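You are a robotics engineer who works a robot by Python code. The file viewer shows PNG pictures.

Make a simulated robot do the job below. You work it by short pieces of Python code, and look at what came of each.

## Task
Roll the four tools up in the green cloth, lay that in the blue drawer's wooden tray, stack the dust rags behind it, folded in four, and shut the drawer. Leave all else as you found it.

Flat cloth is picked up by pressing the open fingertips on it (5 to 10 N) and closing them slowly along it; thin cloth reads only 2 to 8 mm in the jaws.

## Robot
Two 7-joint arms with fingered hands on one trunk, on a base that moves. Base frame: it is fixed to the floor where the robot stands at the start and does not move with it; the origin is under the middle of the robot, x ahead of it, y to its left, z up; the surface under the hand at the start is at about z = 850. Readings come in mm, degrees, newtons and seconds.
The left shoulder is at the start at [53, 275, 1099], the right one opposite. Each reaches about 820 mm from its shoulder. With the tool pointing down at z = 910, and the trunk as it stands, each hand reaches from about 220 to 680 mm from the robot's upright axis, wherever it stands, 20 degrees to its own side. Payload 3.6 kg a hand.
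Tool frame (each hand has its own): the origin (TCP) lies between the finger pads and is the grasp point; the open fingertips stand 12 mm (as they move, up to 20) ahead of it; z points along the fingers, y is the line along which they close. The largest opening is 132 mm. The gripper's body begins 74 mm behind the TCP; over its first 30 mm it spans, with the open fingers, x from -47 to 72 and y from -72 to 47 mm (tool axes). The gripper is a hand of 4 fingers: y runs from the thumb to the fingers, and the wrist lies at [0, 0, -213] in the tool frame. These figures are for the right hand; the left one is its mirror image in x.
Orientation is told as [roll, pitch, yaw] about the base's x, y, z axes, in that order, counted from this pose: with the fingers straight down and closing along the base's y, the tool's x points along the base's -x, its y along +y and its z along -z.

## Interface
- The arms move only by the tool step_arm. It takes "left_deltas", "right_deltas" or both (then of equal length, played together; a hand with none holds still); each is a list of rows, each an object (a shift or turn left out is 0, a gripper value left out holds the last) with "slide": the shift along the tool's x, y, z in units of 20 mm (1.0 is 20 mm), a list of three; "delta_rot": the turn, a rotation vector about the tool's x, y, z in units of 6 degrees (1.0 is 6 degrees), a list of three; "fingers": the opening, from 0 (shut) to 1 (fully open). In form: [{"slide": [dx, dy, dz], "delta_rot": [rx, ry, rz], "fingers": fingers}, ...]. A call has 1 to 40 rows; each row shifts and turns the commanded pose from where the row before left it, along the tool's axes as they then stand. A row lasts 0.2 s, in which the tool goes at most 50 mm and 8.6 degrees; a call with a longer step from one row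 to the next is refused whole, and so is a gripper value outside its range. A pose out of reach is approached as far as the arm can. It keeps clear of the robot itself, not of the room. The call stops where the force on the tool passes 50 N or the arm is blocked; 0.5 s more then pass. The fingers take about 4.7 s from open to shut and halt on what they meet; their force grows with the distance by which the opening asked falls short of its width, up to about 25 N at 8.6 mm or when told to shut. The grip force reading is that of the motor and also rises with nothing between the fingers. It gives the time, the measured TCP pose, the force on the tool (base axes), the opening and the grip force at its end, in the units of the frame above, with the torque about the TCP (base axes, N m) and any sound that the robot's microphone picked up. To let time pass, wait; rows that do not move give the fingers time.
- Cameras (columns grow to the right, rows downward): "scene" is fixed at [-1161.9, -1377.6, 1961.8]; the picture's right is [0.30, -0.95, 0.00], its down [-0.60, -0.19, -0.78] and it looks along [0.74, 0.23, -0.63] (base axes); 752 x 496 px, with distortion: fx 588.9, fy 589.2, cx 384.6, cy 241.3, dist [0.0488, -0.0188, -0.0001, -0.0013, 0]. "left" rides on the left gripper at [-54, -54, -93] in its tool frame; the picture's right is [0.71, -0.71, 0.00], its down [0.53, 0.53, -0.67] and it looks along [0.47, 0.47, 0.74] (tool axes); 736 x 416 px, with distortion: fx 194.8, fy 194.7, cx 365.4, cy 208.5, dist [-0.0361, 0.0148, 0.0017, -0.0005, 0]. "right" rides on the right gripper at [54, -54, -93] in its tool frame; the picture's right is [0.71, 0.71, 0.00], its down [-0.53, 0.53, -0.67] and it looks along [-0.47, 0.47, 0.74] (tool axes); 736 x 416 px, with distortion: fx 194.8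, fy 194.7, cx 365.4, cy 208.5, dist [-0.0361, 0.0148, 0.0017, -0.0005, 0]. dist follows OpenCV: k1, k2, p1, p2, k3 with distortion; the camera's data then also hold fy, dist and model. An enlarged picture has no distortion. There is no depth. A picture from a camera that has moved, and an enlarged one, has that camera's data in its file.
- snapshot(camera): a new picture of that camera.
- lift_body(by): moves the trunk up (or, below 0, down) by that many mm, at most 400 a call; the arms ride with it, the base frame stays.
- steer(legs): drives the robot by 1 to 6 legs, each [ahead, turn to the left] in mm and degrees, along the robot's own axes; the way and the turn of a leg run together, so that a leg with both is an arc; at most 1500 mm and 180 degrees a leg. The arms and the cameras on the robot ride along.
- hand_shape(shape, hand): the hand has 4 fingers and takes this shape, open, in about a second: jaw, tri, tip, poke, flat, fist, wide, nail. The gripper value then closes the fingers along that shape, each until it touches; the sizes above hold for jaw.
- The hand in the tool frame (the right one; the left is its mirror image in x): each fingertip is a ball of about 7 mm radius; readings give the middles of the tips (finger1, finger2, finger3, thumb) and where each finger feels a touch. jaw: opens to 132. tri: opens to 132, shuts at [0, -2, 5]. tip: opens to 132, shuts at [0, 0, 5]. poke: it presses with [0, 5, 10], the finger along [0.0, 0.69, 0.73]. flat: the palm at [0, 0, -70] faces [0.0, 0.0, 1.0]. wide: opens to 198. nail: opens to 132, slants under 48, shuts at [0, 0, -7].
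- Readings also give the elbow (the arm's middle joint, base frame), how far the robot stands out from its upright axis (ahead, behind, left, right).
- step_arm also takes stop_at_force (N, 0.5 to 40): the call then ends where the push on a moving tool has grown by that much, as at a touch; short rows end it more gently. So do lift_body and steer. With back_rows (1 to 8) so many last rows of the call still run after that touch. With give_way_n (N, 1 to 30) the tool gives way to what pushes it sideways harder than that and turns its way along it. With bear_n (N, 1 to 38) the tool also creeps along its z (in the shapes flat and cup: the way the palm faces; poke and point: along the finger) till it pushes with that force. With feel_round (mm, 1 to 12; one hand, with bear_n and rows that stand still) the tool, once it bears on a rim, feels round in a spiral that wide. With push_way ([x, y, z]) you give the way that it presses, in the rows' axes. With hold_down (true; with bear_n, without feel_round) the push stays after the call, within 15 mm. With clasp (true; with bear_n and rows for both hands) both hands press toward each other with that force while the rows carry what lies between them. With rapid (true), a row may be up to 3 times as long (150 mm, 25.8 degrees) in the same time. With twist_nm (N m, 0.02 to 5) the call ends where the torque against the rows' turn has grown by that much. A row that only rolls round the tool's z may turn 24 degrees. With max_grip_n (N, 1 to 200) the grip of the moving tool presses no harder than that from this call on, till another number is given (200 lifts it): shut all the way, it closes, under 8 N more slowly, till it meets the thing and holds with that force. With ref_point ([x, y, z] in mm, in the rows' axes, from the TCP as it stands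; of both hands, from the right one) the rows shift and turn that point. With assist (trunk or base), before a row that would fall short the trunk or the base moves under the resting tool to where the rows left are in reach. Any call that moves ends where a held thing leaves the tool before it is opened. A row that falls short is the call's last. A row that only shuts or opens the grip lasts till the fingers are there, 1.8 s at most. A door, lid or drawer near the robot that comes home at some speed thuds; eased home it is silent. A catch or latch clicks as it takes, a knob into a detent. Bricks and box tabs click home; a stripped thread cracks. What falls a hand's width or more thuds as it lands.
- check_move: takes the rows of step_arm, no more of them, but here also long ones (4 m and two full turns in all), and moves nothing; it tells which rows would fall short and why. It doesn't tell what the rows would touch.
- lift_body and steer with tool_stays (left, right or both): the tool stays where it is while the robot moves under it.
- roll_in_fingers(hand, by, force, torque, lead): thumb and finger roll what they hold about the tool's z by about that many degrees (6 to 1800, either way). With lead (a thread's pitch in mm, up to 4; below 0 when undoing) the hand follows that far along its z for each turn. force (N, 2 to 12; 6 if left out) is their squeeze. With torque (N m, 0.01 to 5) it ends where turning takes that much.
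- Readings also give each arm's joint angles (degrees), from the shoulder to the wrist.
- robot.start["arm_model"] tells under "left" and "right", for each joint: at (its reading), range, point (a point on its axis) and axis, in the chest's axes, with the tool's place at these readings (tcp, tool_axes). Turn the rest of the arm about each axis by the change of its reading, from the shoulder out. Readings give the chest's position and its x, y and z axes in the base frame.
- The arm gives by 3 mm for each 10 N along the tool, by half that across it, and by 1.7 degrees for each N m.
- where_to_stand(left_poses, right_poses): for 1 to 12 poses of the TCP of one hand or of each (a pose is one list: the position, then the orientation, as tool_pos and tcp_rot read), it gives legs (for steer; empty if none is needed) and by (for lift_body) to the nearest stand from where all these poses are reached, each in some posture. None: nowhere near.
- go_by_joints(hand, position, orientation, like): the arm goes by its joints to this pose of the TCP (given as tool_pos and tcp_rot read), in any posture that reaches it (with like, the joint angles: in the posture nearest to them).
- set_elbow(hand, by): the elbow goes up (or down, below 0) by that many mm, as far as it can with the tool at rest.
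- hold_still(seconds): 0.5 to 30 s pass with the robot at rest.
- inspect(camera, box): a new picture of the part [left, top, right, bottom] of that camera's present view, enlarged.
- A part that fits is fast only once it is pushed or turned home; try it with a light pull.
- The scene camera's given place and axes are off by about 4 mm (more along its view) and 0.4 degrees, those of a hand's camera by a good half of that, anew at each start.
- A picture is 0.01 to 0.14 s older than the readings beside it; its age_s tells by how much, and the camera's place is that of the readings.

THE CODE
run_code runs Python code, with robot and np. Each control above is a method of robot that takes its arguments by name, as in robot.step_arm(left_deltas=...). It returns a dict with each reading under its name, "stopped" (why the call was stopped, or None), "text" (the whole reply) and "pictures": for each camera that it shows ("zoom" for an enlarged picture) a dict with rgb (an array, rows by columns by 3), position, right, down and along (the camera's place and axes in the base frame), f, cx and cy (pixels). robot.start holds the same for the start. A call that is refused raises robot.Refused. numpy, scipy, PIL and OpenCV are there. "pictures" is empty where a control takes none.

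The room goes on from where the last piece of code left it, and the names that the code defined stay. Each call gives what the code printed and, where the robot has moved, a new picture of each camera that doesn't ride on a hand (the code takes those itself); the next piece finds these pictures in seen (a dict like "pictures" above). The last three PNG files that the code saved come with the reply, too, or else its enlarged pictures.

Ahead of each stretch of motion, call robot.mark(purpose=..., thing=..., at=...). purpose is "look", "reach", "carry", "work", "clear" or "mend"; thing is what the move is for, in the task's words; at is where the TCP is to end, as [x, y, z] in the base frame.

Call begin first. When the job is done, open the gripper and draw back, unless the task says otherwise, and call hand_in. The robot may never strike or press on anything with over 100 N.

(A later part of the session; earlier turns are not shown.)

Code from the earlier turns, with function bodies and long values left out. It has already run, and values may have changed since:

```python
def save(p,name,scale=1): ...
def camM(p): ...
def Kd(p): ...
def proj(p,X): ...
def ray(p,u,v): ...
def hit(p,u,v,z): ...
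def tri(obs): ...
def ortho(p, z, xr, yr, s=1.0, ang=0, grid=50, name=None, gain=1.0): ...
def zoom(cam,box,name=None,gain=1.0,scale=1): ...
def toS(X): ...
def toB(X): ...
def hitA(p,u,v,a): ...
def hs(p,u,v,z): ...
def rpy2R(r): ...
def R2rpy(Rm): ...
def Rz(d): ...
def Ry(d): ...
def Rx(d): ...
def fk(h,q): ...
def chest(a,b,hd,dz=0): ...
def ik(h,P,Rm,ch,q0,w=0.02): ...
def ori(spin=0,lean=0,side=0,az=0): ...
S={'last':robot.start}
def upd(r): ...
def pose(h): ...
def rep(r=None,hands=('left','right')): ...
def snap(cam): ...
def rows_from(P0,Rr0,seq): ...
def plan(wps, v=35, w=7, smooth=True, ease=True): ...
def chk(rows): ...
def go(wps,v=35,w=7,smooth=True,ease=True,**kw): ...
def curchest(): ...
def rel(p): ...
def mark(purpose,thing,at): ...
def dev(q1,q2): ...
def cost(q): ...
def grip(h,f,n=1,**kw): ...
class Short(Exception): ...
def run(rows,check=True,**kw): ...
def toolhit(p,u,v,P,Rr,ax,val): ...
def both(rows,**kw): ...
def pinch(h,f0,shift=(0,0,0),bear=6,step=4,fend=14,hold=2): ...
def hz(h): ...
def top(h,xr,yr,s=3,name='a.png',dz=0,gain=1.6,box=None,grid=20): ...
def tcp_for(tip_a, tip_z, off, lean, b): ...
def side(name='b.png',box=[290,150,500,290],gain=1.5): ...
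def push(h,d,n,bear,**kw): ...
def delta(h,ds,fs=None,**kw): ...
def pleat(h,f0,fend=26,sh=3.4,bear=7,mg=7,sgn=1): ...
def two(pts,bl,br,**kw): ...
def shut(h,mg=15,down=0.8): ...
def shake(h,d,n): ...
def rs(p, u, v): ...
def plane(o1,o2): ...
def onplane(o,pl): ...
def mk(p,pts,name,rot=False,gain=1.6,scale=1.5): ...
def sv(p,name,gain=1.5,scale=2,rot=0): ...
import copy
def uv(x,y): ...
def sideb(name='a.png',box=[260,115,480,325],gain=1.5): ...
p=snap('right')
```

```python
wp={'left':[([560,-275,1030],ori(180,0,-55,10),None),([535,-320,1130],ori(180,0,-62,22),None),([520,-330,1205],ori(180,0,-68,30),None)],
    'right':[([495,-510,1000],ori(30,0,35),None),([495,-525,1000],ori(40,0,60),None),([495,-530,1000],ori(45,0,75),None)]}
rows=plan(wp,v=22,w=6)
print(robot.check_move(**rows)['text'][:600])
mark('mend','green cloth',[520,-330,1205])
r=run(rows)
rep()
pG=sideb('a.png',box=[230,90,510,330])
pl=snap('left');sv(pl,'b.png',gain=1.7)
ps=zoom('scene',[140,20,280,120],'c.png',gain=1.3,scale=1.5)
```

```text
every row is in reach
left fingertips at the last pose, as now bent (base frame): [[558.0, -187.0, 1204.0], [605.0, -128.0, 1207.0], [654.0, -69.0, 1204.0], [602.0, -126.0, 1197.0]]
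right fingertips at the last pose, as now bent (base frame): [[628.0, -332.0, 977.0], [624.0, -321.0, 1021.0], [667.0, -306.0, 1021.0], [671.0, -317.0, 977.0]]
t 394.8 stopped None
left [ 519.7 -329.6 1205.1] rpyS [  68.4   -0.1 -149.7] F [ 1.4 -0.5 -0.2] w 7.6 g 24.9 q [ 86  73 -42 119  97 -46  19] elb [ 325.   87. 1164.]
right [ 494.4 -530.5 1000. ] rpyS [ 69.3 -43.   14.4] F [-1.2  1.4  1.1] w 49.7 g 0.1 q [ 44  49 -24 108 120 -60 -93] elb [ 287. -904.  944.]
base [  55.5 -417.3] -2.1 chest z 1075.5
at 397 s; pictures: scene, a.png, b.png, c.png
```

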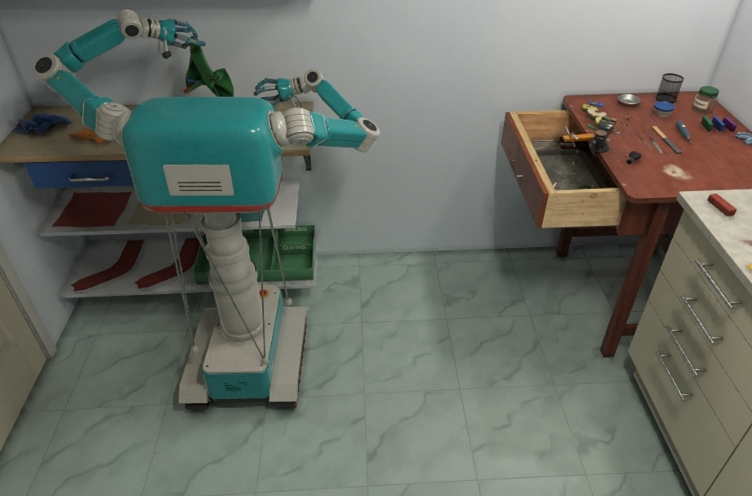

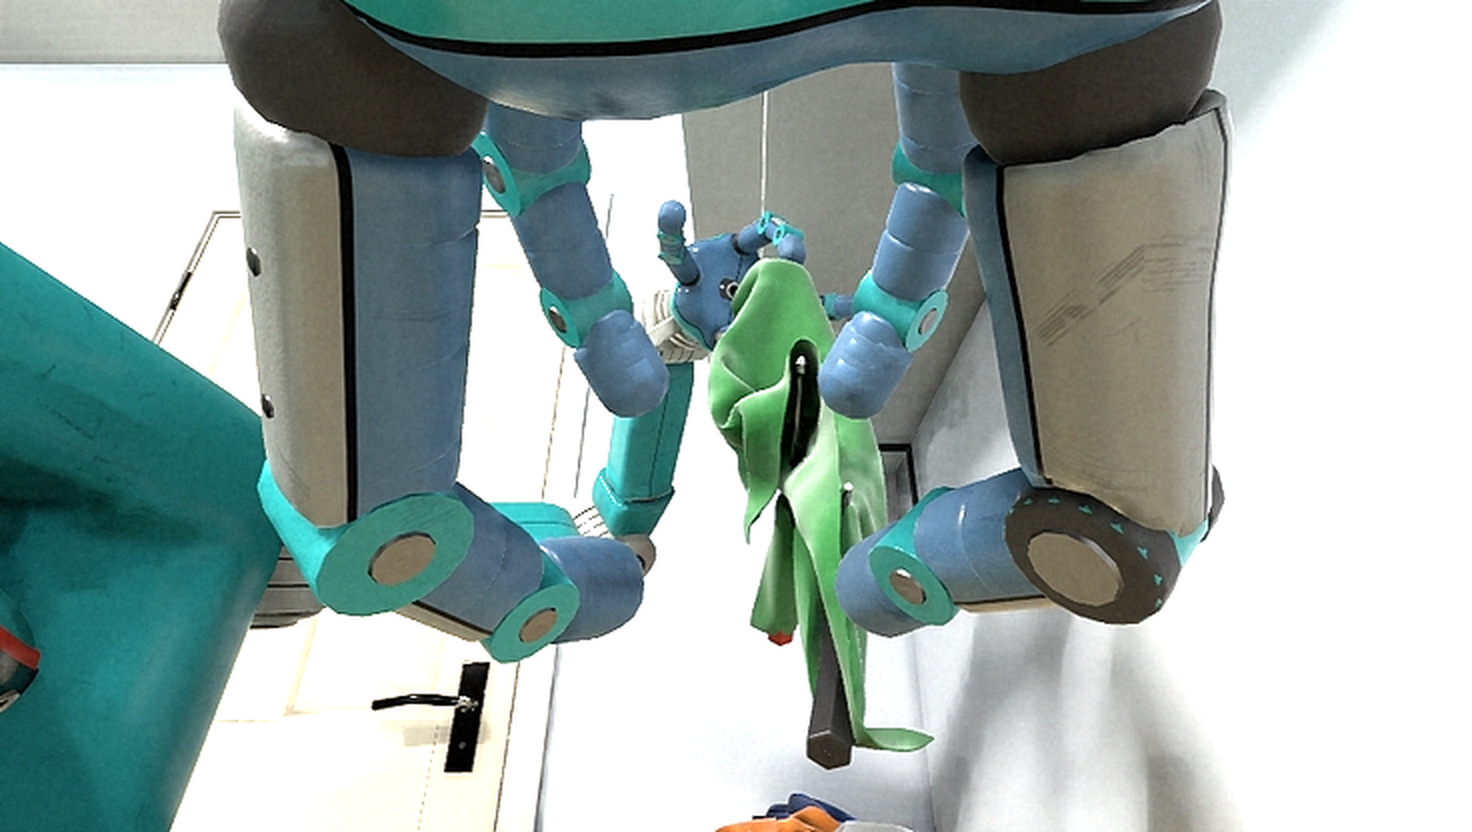

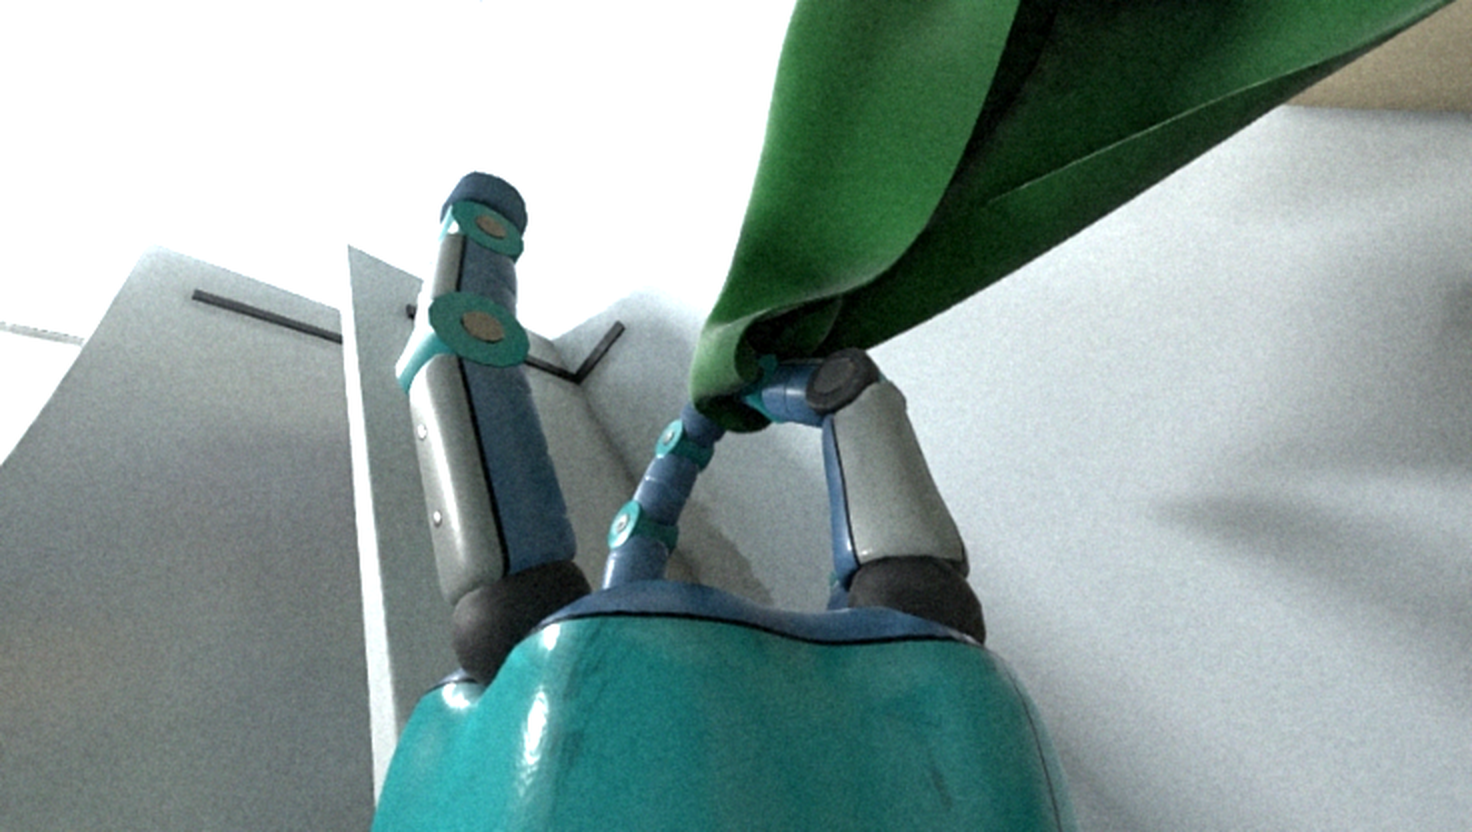

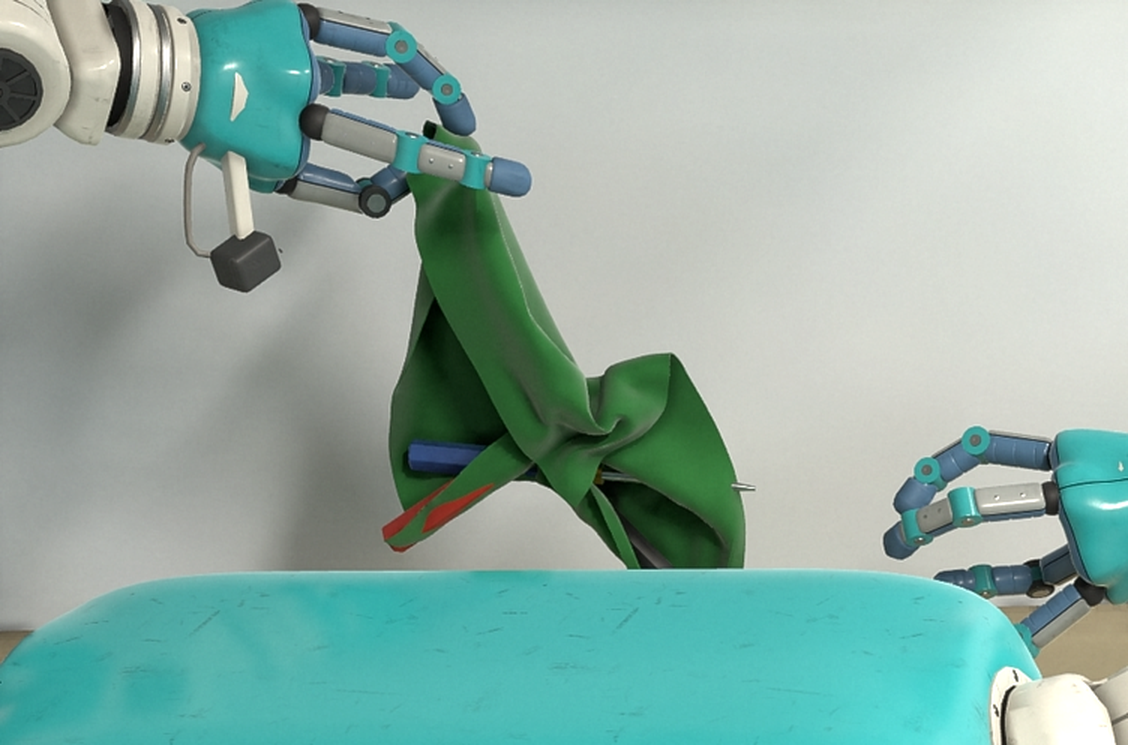

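```python
ps=zoom('scene',[180,55,245,105],'c.png',gain=1.9,scale=1.8)
pG=sideb('a.png',box=[300,95,400,275],gain=1.7)
print(ps['rgb'].shape)
```

```text
(497, 752, 3)
at 402 s; pictures: c.png, a.png
```

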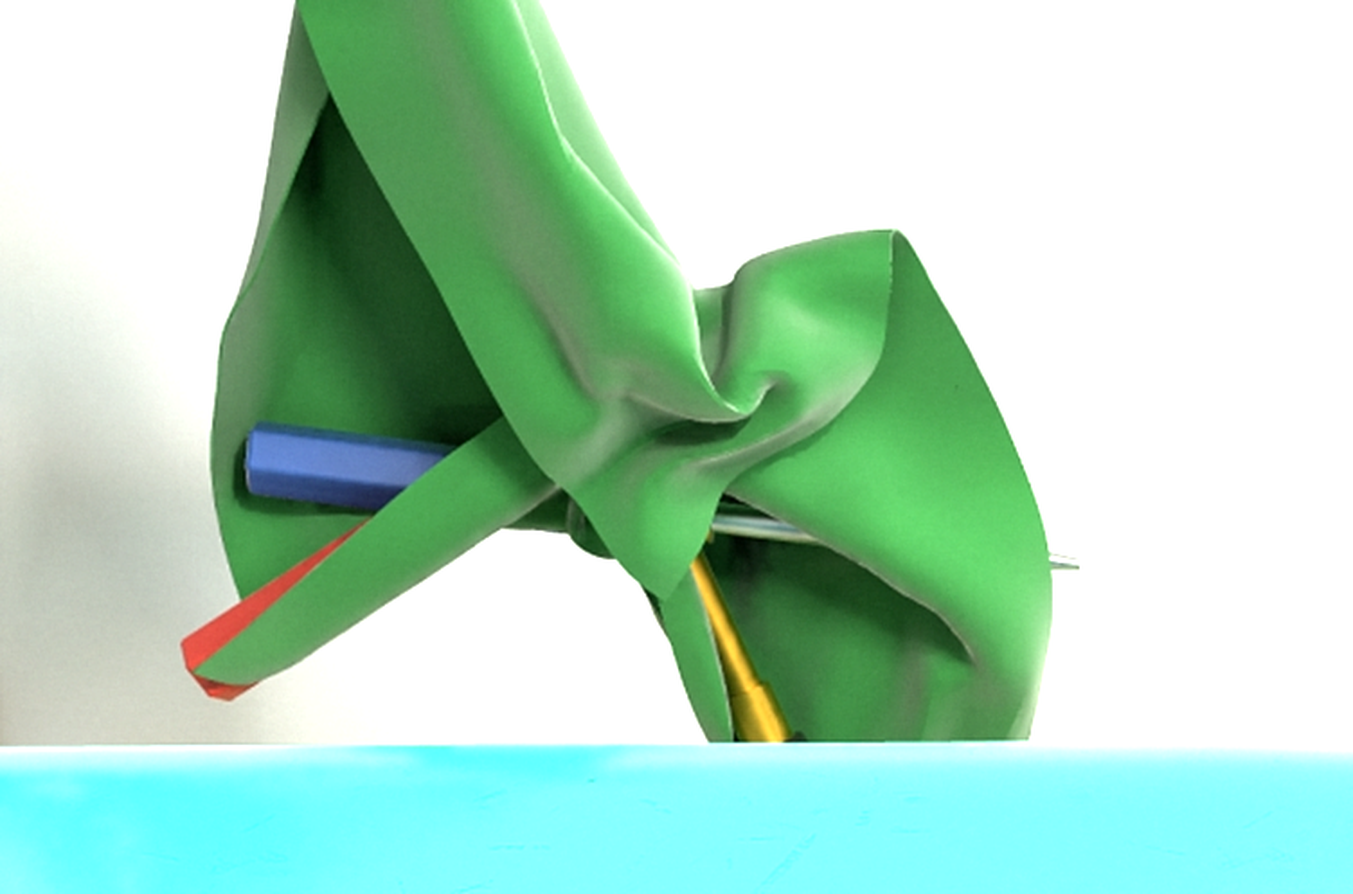

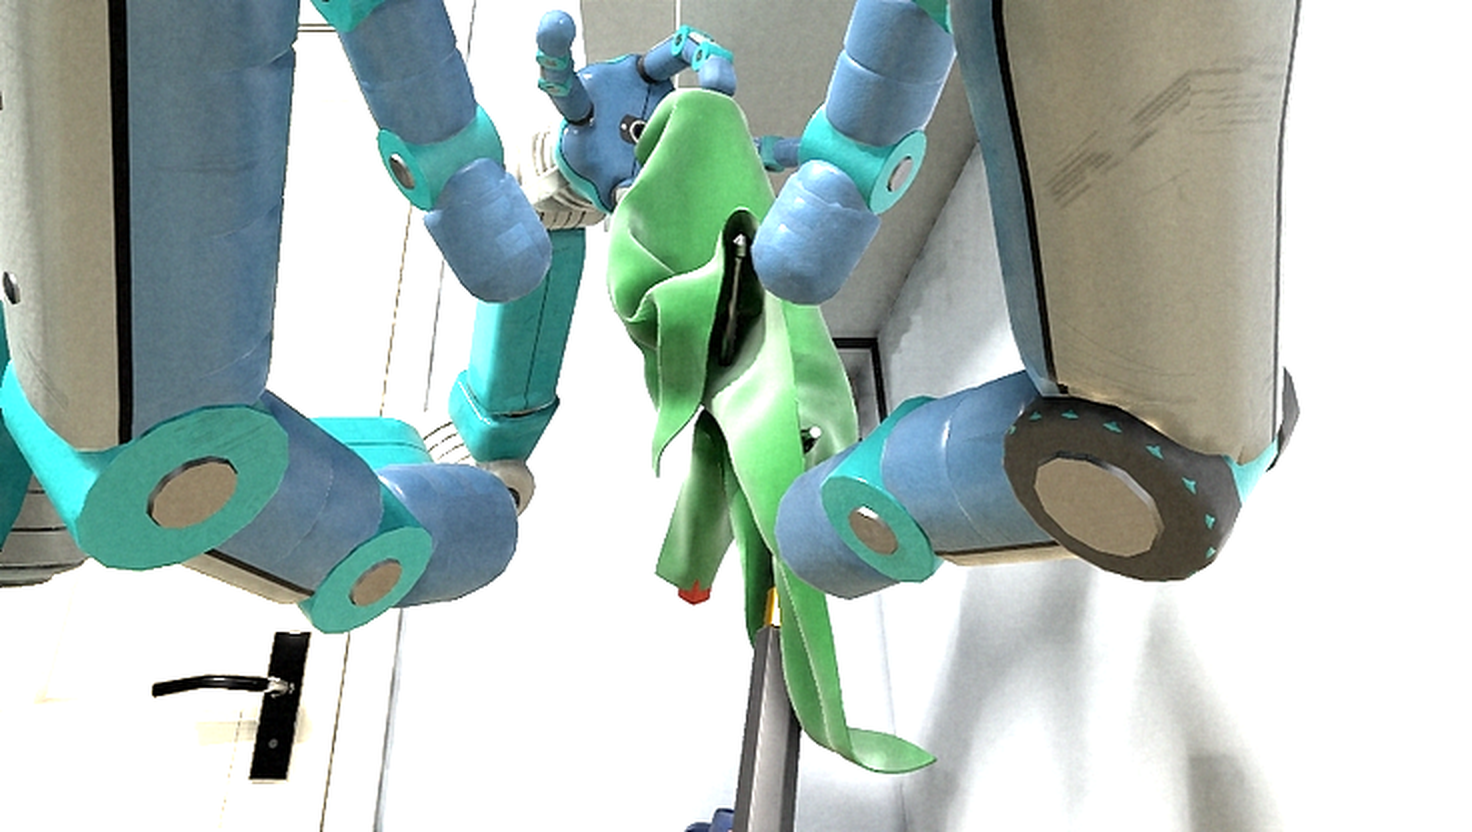

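```python
p=snap('right');sv(p,'a.png',rot=180,gain=1.3)
ps=zoom('scene',[180,55,245,105],'c.png',gain=1.9,scale=1.2)
```

```text
at 403 s; pictures: a.png, c.png
```

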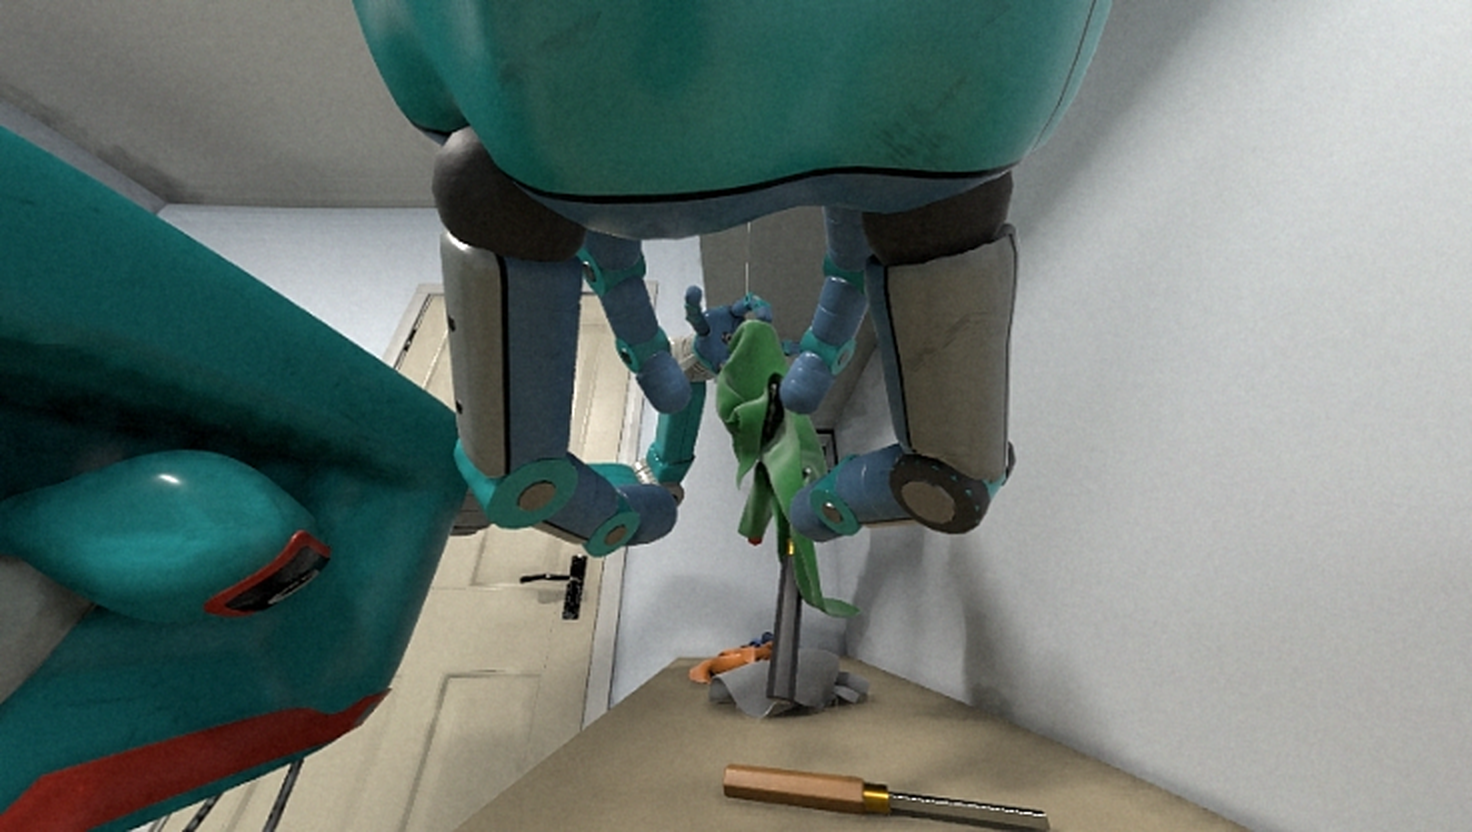

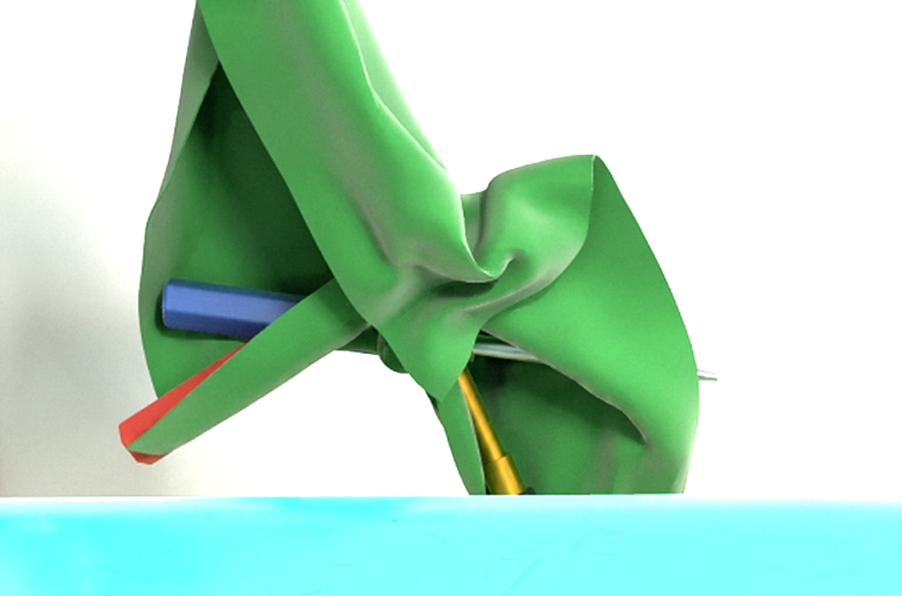

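```python
def sc(x,y,s): return (x+.5)/s-.5,(y+.5)/s-.5
J,e=tri([(p,*uv(791,556)),(ps,*sc(516,494,1.2))]);J=toS(J);print('junction',J.round(),e)
X,e=tri([(p,*uv(755,541)),(ps,*sc(135,445,1.2))]);print('red end',toS(X).round(),e)
X,e=tri([(p,*uv(739,488)),(ps,*sc(442,400,1.2))]);print('OR corner',toS(X).round(),e)
X,e=tri([(p,*uv(810,470)),(ps,*sc(717,376,1.2))]);print('blue tip',toS(X).round(),e)
c,rr=ray(p,*uv(782,697));c=toS(c);rr=toS(rr)
for t in range(150,260,10):
    E=c+rr*t;print(t,E.round(),np.linalg.norm(E-J).round(1),(proj(ps,toB(E))[0]*1.2).round())
print(hs(p,*uv(725,780),860),hs(p,*uv(1047,820),857))
```

```text
junction [ 528. -366.  981.] [2.307969112612076, 2.3079691126122728]
red end [ 509. -257. 1008.] [1.4779060876599819, 1.4779060876598147]
OR corner [ 493. -358. 1029.] [2.995479043926122, 2.995479043926183]
blue tip [ 533. -435. 1017.] [2.8873836709961465, 2.887383670996263]
150 [ 508. -493.  926.] 139.2 [937. 666.]
160 [ 509. -483.  924.] 130.9 [907. 670.]
170 [ 510. -473.  922.] 122.9 [877. 674.]
180 [ 511. -463.  921.] 115.3 [847. 679.]
190 [ 512. -453.  919.] 108.0 [817. 683.]
200 [ 513. -443.  917.] 101.1 [787. 687.]
210 [ 513. -434.  916.] 94.9 [757. 691.]
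220 [ 514. -424.  914.] 89.3 [728. 696.]
230 [ 515. -414.  912.] 84.5 [698. 700.]
240 [ 516. -404.  911.] 80.7 [668. 704.]
250 [ 517. -394.  909.] 78.0 [639. 709.]
[ 485.9 -344.4  860. ] [ 644.5 -383.7  857. ]
at 403 s; pictures: none, as the robot has not moved
```

```python
Rg=ori(50,0,76,-50);f=toS(Rg[:,2]);G=np.array([522,-376.7,951])
mark('mend','brush',list(G))
r=go({'left':[([520,-330,1220],None,None)],'right':[(list(G-45*f),Rg,50)]},v=18,w=6)
rep()
pH=sideb('a.png',box=[260,95,480,325])
ps=zoom('scene',[180,55,245,105],'c.png',gain=1.9,scale=1.2)
```

```text
t 405.8 stopped None
left [ 520.8 -330.  1220. ] rpyS [  68.4   -0.1 -149.8] F [ 1.5 -0.5 -0.1] w 7.6 g 25.4 q [ 88  73 -41 117  99 -48  19] elb [ 328.   83. 1170.]
right [ 489.  -404.3  962.7] rpyS [ 69.  -48.1 -34.2] F [-1.   1.   2.9] w 49.7 g 0.0 q [ 38  20 -45 133   5 -68 -14] elb [ 287. -766.  844.]
base [  55.5 -417.3] -2.1 chest z 1076.9
at 407 s; pictures: scene, a.png, c.png
```

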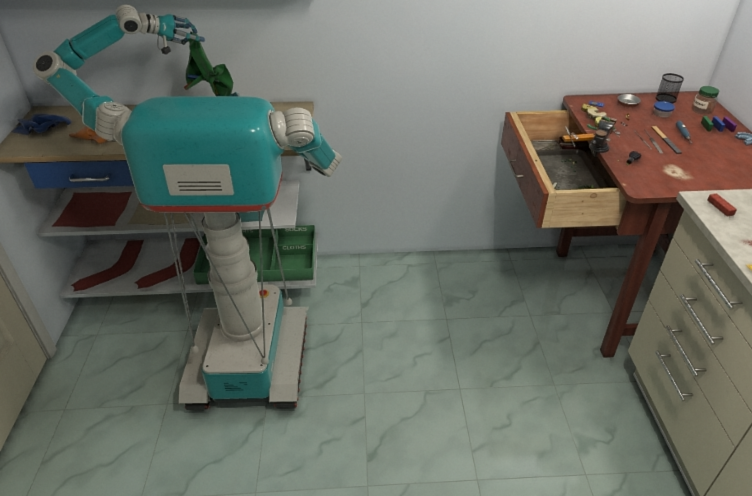

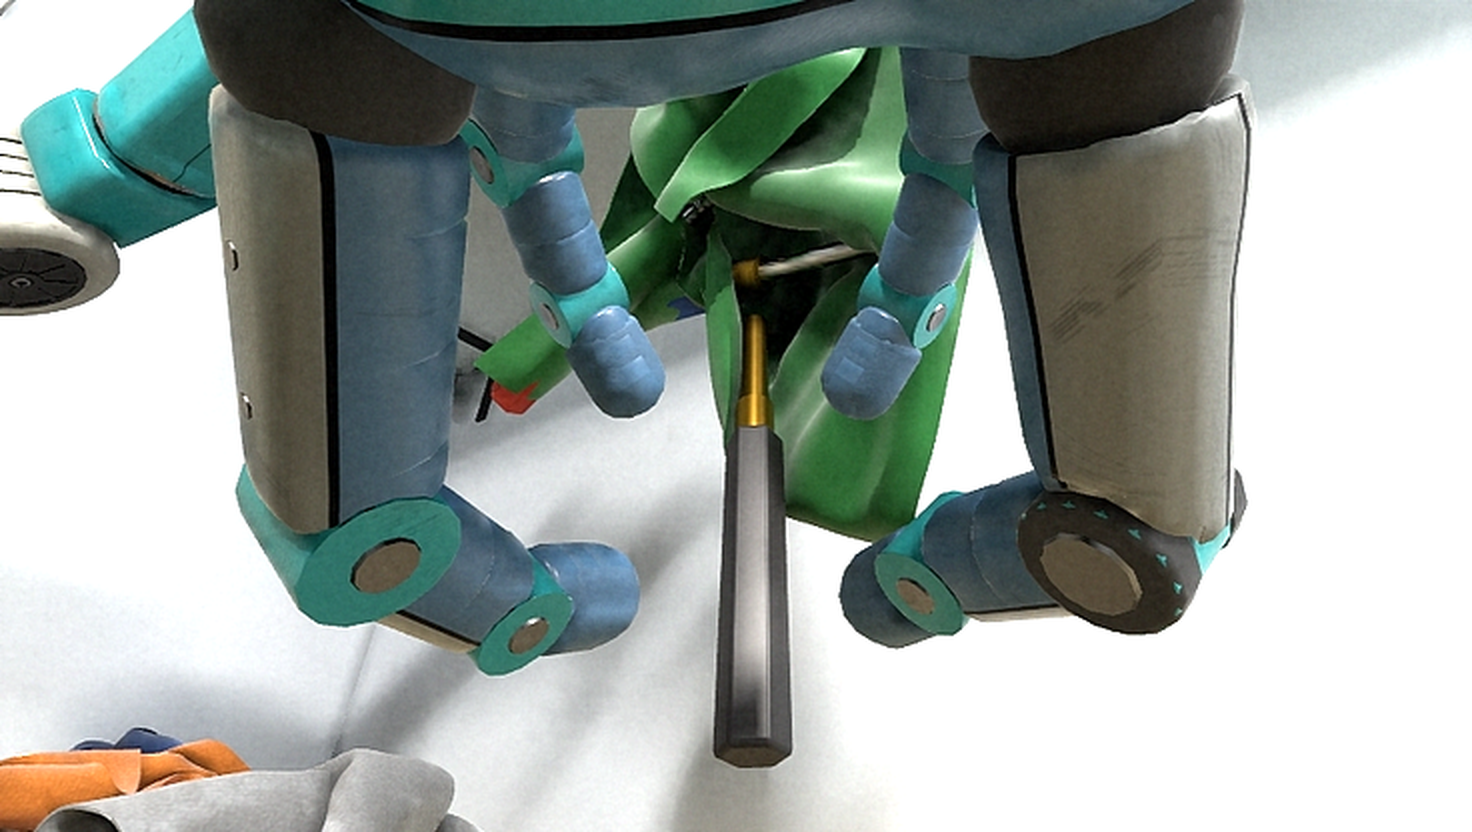

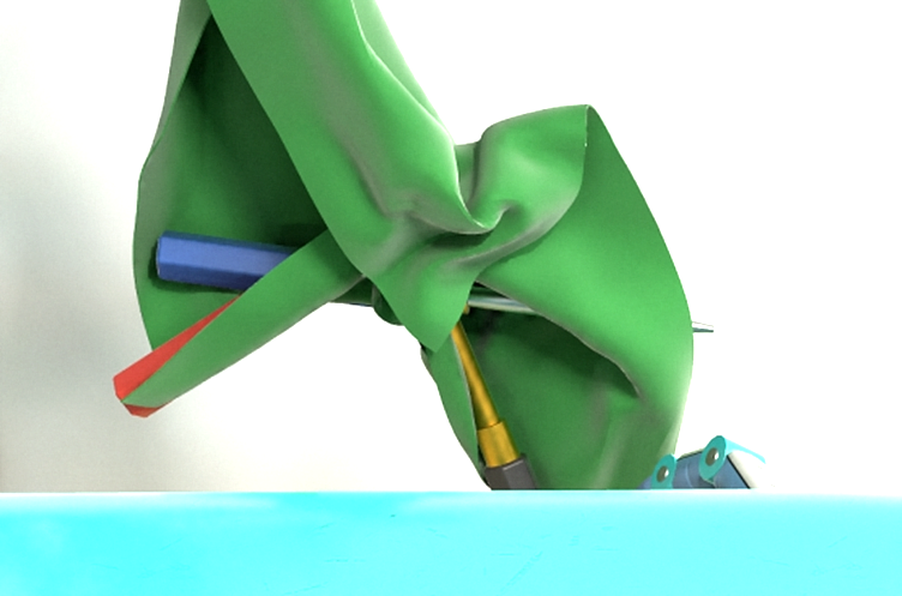

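```python
pp=copy.copy(p);pp['position']=np.array(p['position'])+toB(np.array([1.1,-0.4,14.9]))
J,e=tri([(pp,*uv(791,556)),(pH,*uv(755,430))]);J=toS(J);print(J,e)
E,e=tri([(pp,*uv(782,697)),(pH,*uv(752,752))]);E=toS(E);print(E,e,np.linalg.norm(E-J))
r=upd(robot.set_elbow(hand='right',by=110));rep(hands=['right'])
```

```text
[ 531.4 -363.7  997.3] [1.0265431963966238, 1.0265431963966871]
[ 519.7 -381.7  919.3] [2.3061920174616883, 2.3061920174614357] 80.85182570972381
t 407.8 stopped None
right [ 489.3 -403.6  961.6] rpyS [ 69.1 -48.1 -34. ] F [-0.9  0.9  2.6] w 49.7 g 0.0 q [ 59  36 -64 134   2 -66  17] elb [ 355. -819.  954.]
base [  55.4 -417.3] -2.1 chest z 1076.4
at 408 s; pictures: scene
```

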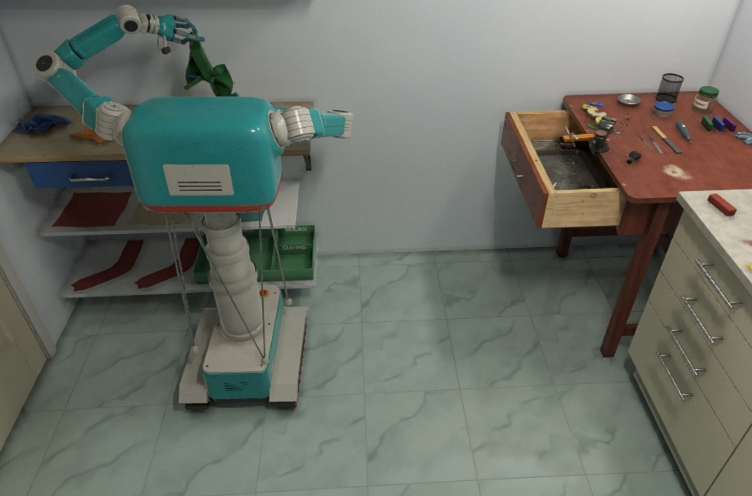

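```python
G=J+(E-J)*44/80.8-2*f
r=go({'right':[(list(G),Rg,44)]},v=14)
pH=sideb('a.png',box=[260,95,480,325])
r=grip('right',0,n=2,max_grip_n=10)
rep(hands=['right']);print(np.round(r['right_fingertips'],1))
pH=sideb('b.png',box=[260,95,480,325])
```

```text
t 412.2 stopped None
right [ 523.7 -375.4  955.6] rpyS [ 68.9 -48.  -34.3] F [-1.   0.7  2.8] w 0.0 g 3.1 q [ 62  31 -64 124   2 -62  16] elb [ 366. -791.  953.]
base [  55.5 -417.3] -2.1 chest z 1076.5
[[ 8.4  0.6  5.9]
 [-0.6  6.1  6.1]
 [-8.1 -0.1  7.1]
 [ 0.4 -4.4  6.9]]
at 413 s; pictures: scene, a.png, b.png
```

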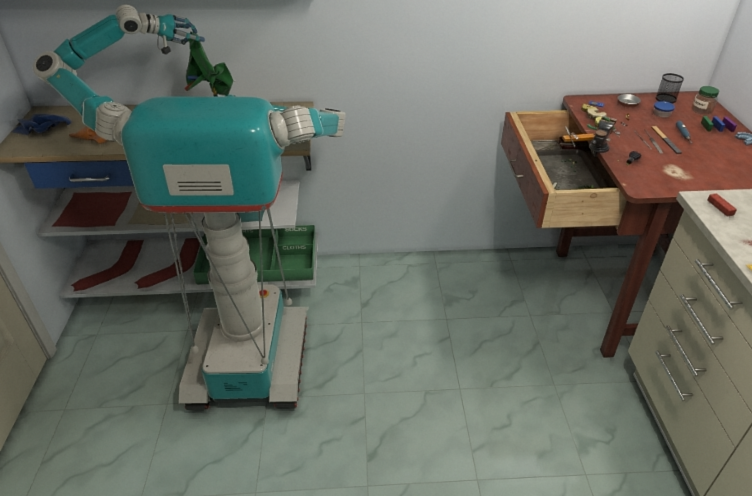

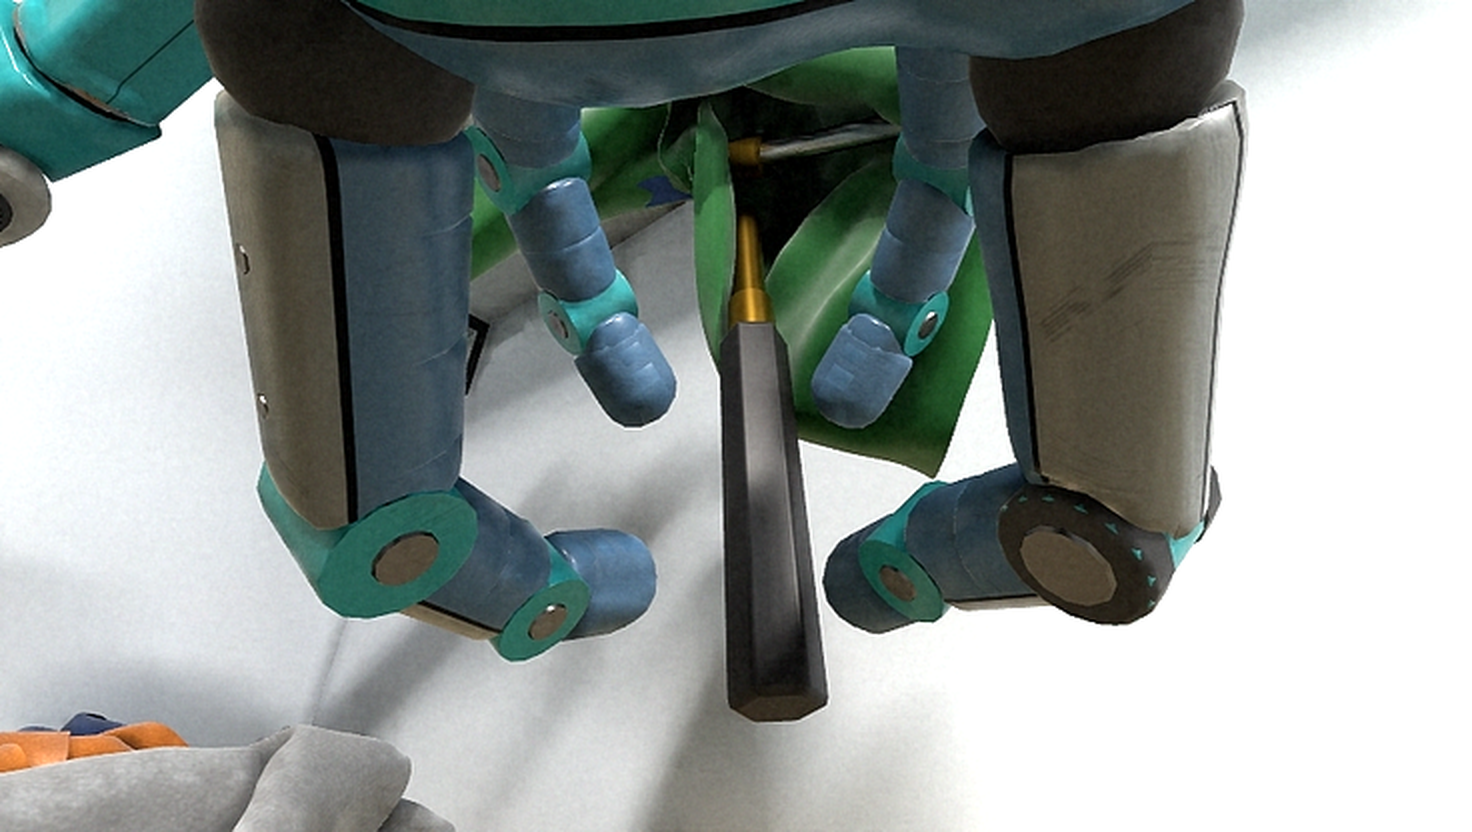

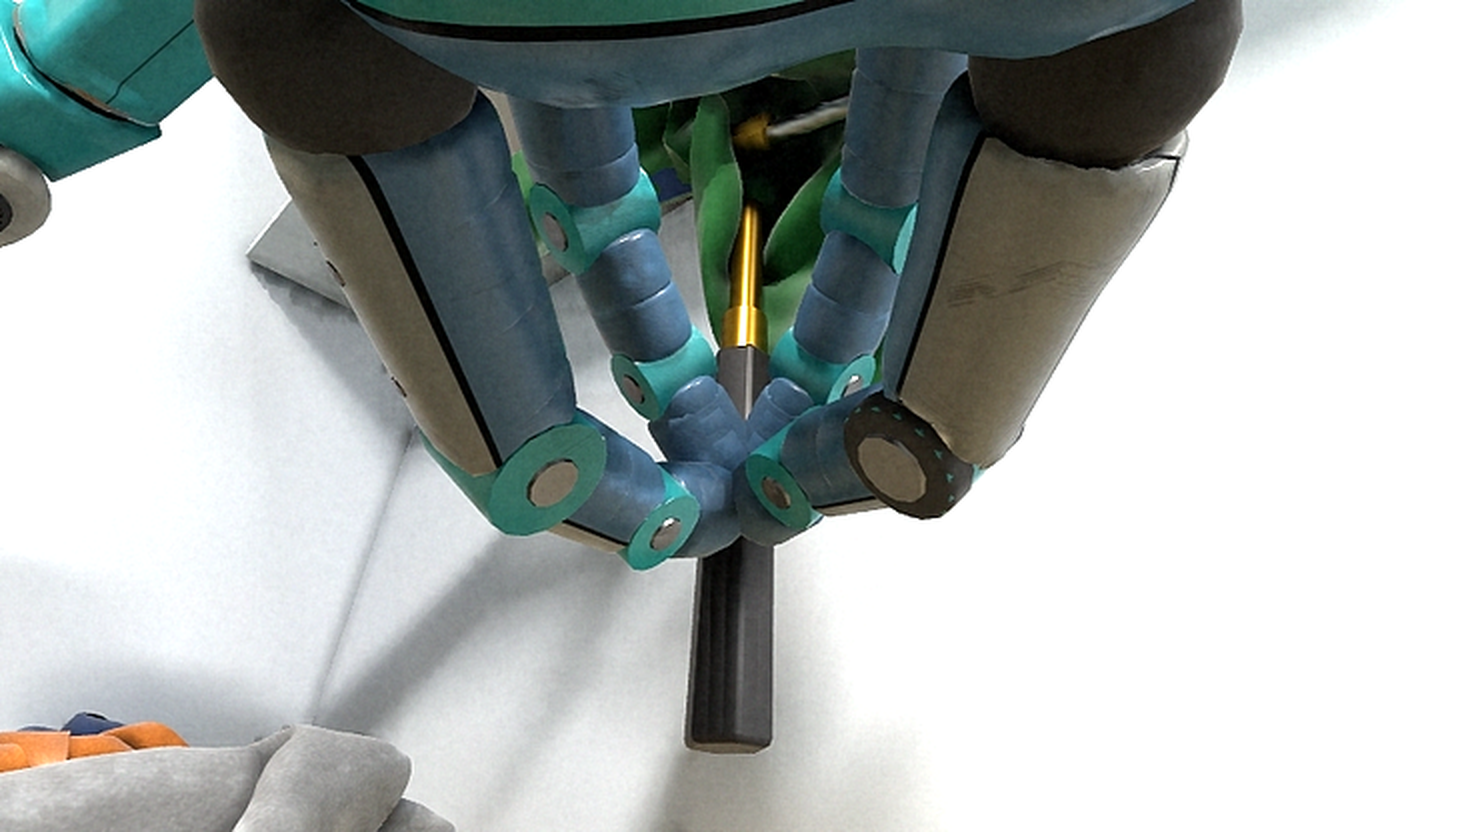

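```python
lat=np.array([0.643,-0.766,0])
r=grip('right',42)
r=go({'right':[(list(G+9*f+2.5*lat),Rg,42)]},v=8)
pH=sideb('a.png',box=[260,95,480,325])
P,Rr=pose('right')
for nm,(x,y) in {}.items(): pass
```

```text
at 415 s; pictures: scene, a.png
```

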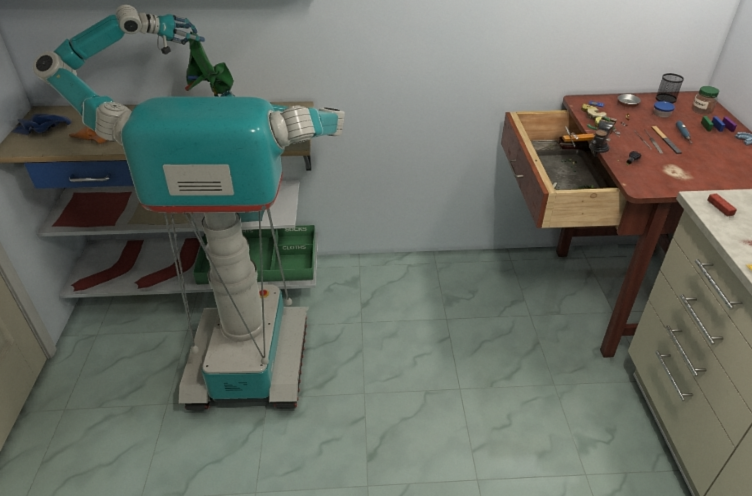

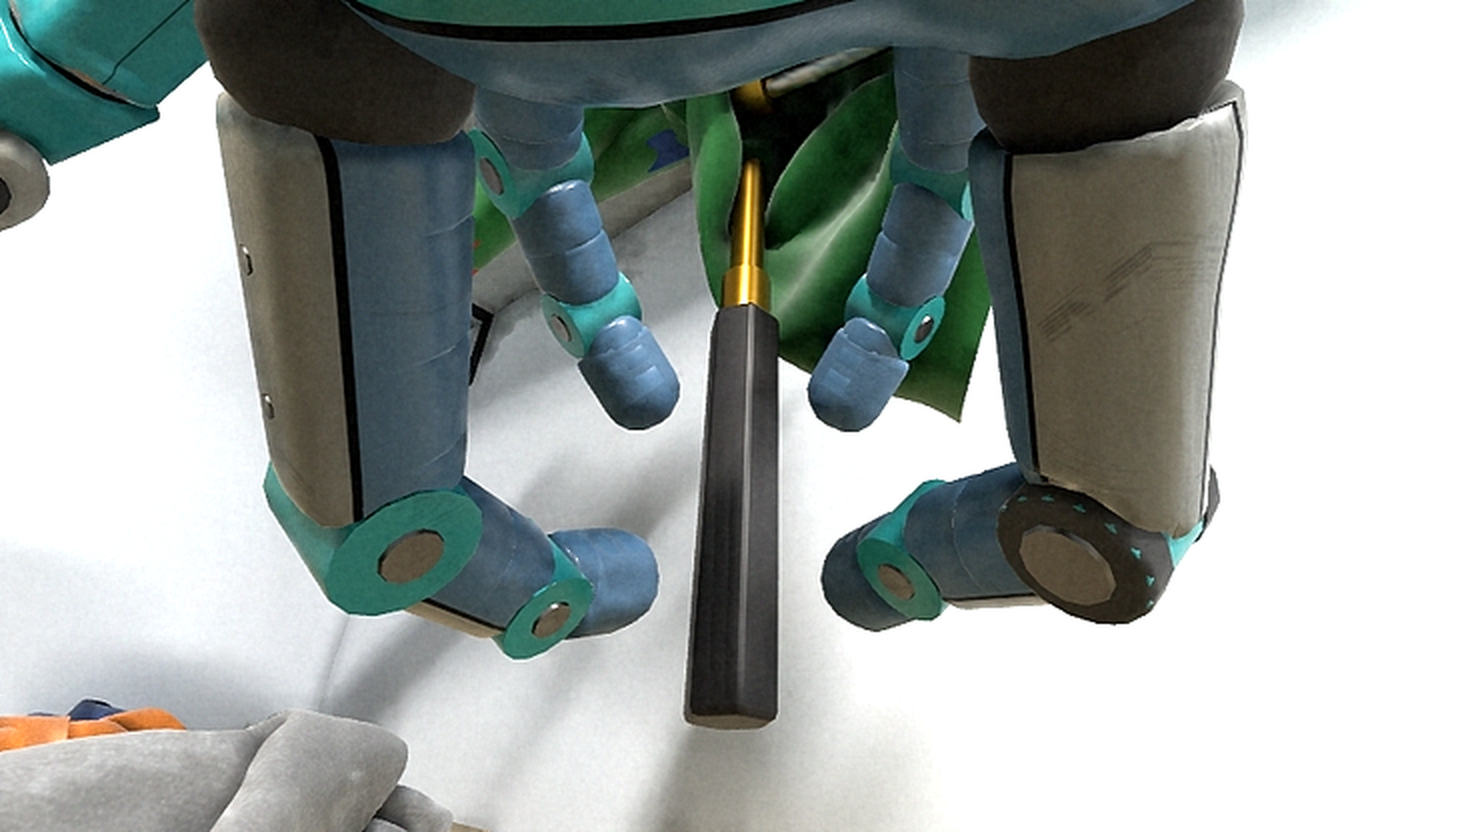

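```python
P,Rr=pose('right')
def attz(p,u,v,z):
    c,r=ray(p,u,v);c=Rr.T@(c-P);r=Rr.T@r;return c+r*(z-c[2])/r[2]
for z in range(-10,21,5):
    a=attz(pH,*uv(747,320),z);b=attz(pH,*uv(731,718),z)
    w=np.linalg.norm(attz(pH,*uv(697,560),z)-attz(pH,*uv(778,560),z))
    print(z,a.round(),b.round(),np.linalg.norm(a-b).round(1),w.round(1))
print(np.round(S['last']['right_fingertips'],1))
ps=zoom('scene',[180,55,245,105],'c.png',gain=1.9,scale=1.2)
```

```text
-10 [-16.  17. -10.] [ 35. -32. -10.] 71.0 11.0
-5 [-20.  21.  -5.] [ 34. -31.  -5.] 75.3 11.7
0 [-24.  25.   0.] [ 33. -30.   0.] 79.5 12.3
5 [-29.  30.   5.] [ 32. -28.   5.] 83.8 13.0
10 [-33.  34.  10.] [ 31. -27.  10.] 88.1 13.7
15 [-37.  38.  15.] [ 30. -26.  15.] 92.4 14.3
20 [-41.  42.  20.] [ 29. -25.  20.] 96.7 15.0
[[ 28.2  -0.4   4.5]
 [  0.1  27.1   5. ]
 [-27.6  -0.5   5.9]
 [  0.2 -28.1   5.1]]
at 415 s; pictures: c.png
```

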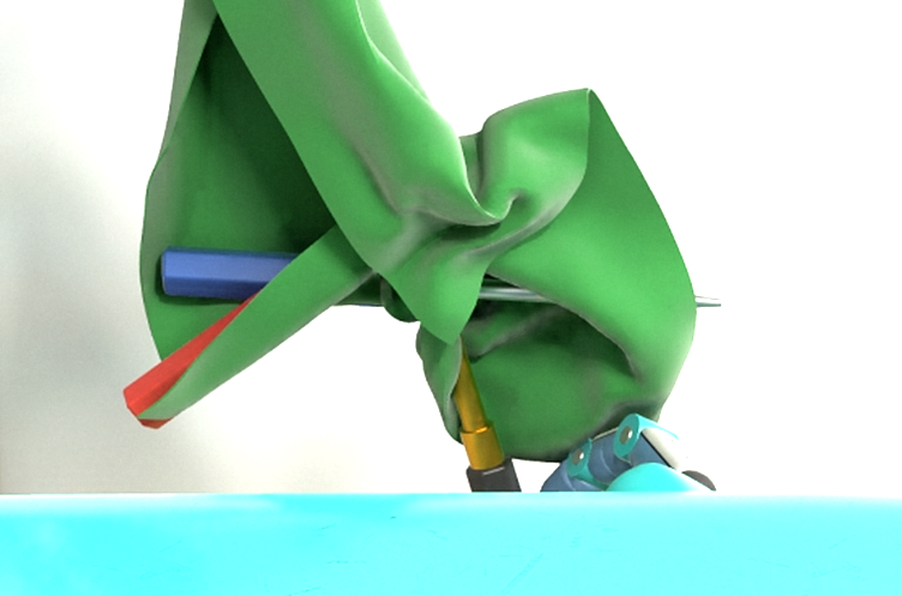

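```python
r=upd(robot.step_arm(right_deltas=[{'slide':[0,0,3/20],'fingers':36/132},{'fingers':0},{'fingers':0}],max_grip_n=10))
rep(hands=['right']);print(np.round(r['right_fingertips'],1))
pH=sideb('b.png',box=[260,95,480,325])
```

```text
t 416.5 stopped None
right [ 534.1 -369.5  952.2] rpyS [ 68.2 -48.2 -33.3] F [-0.8  0.6  2.8] w 18.4 g 10.2 q [ 62  30 -64 121   3 -60  16] elb [ 369. -787.  956.]
base [  55.5 -417.3] -2.1 chest z 1076.5
right_touch [[12.3, -3.9, 10.5], [-2.8, 14.1, 4.6], [-10.8, 3.0, 5.5], [2.1, -12.7, 11.1]]
[[ 15.3  -0.4   3.7]
 [  0.   15.9   4.9]
 [-14.3   0.5   5.3]
 [  0.1 -13.2   4. ]]
at 417 s; pictures: scene, b.png
```

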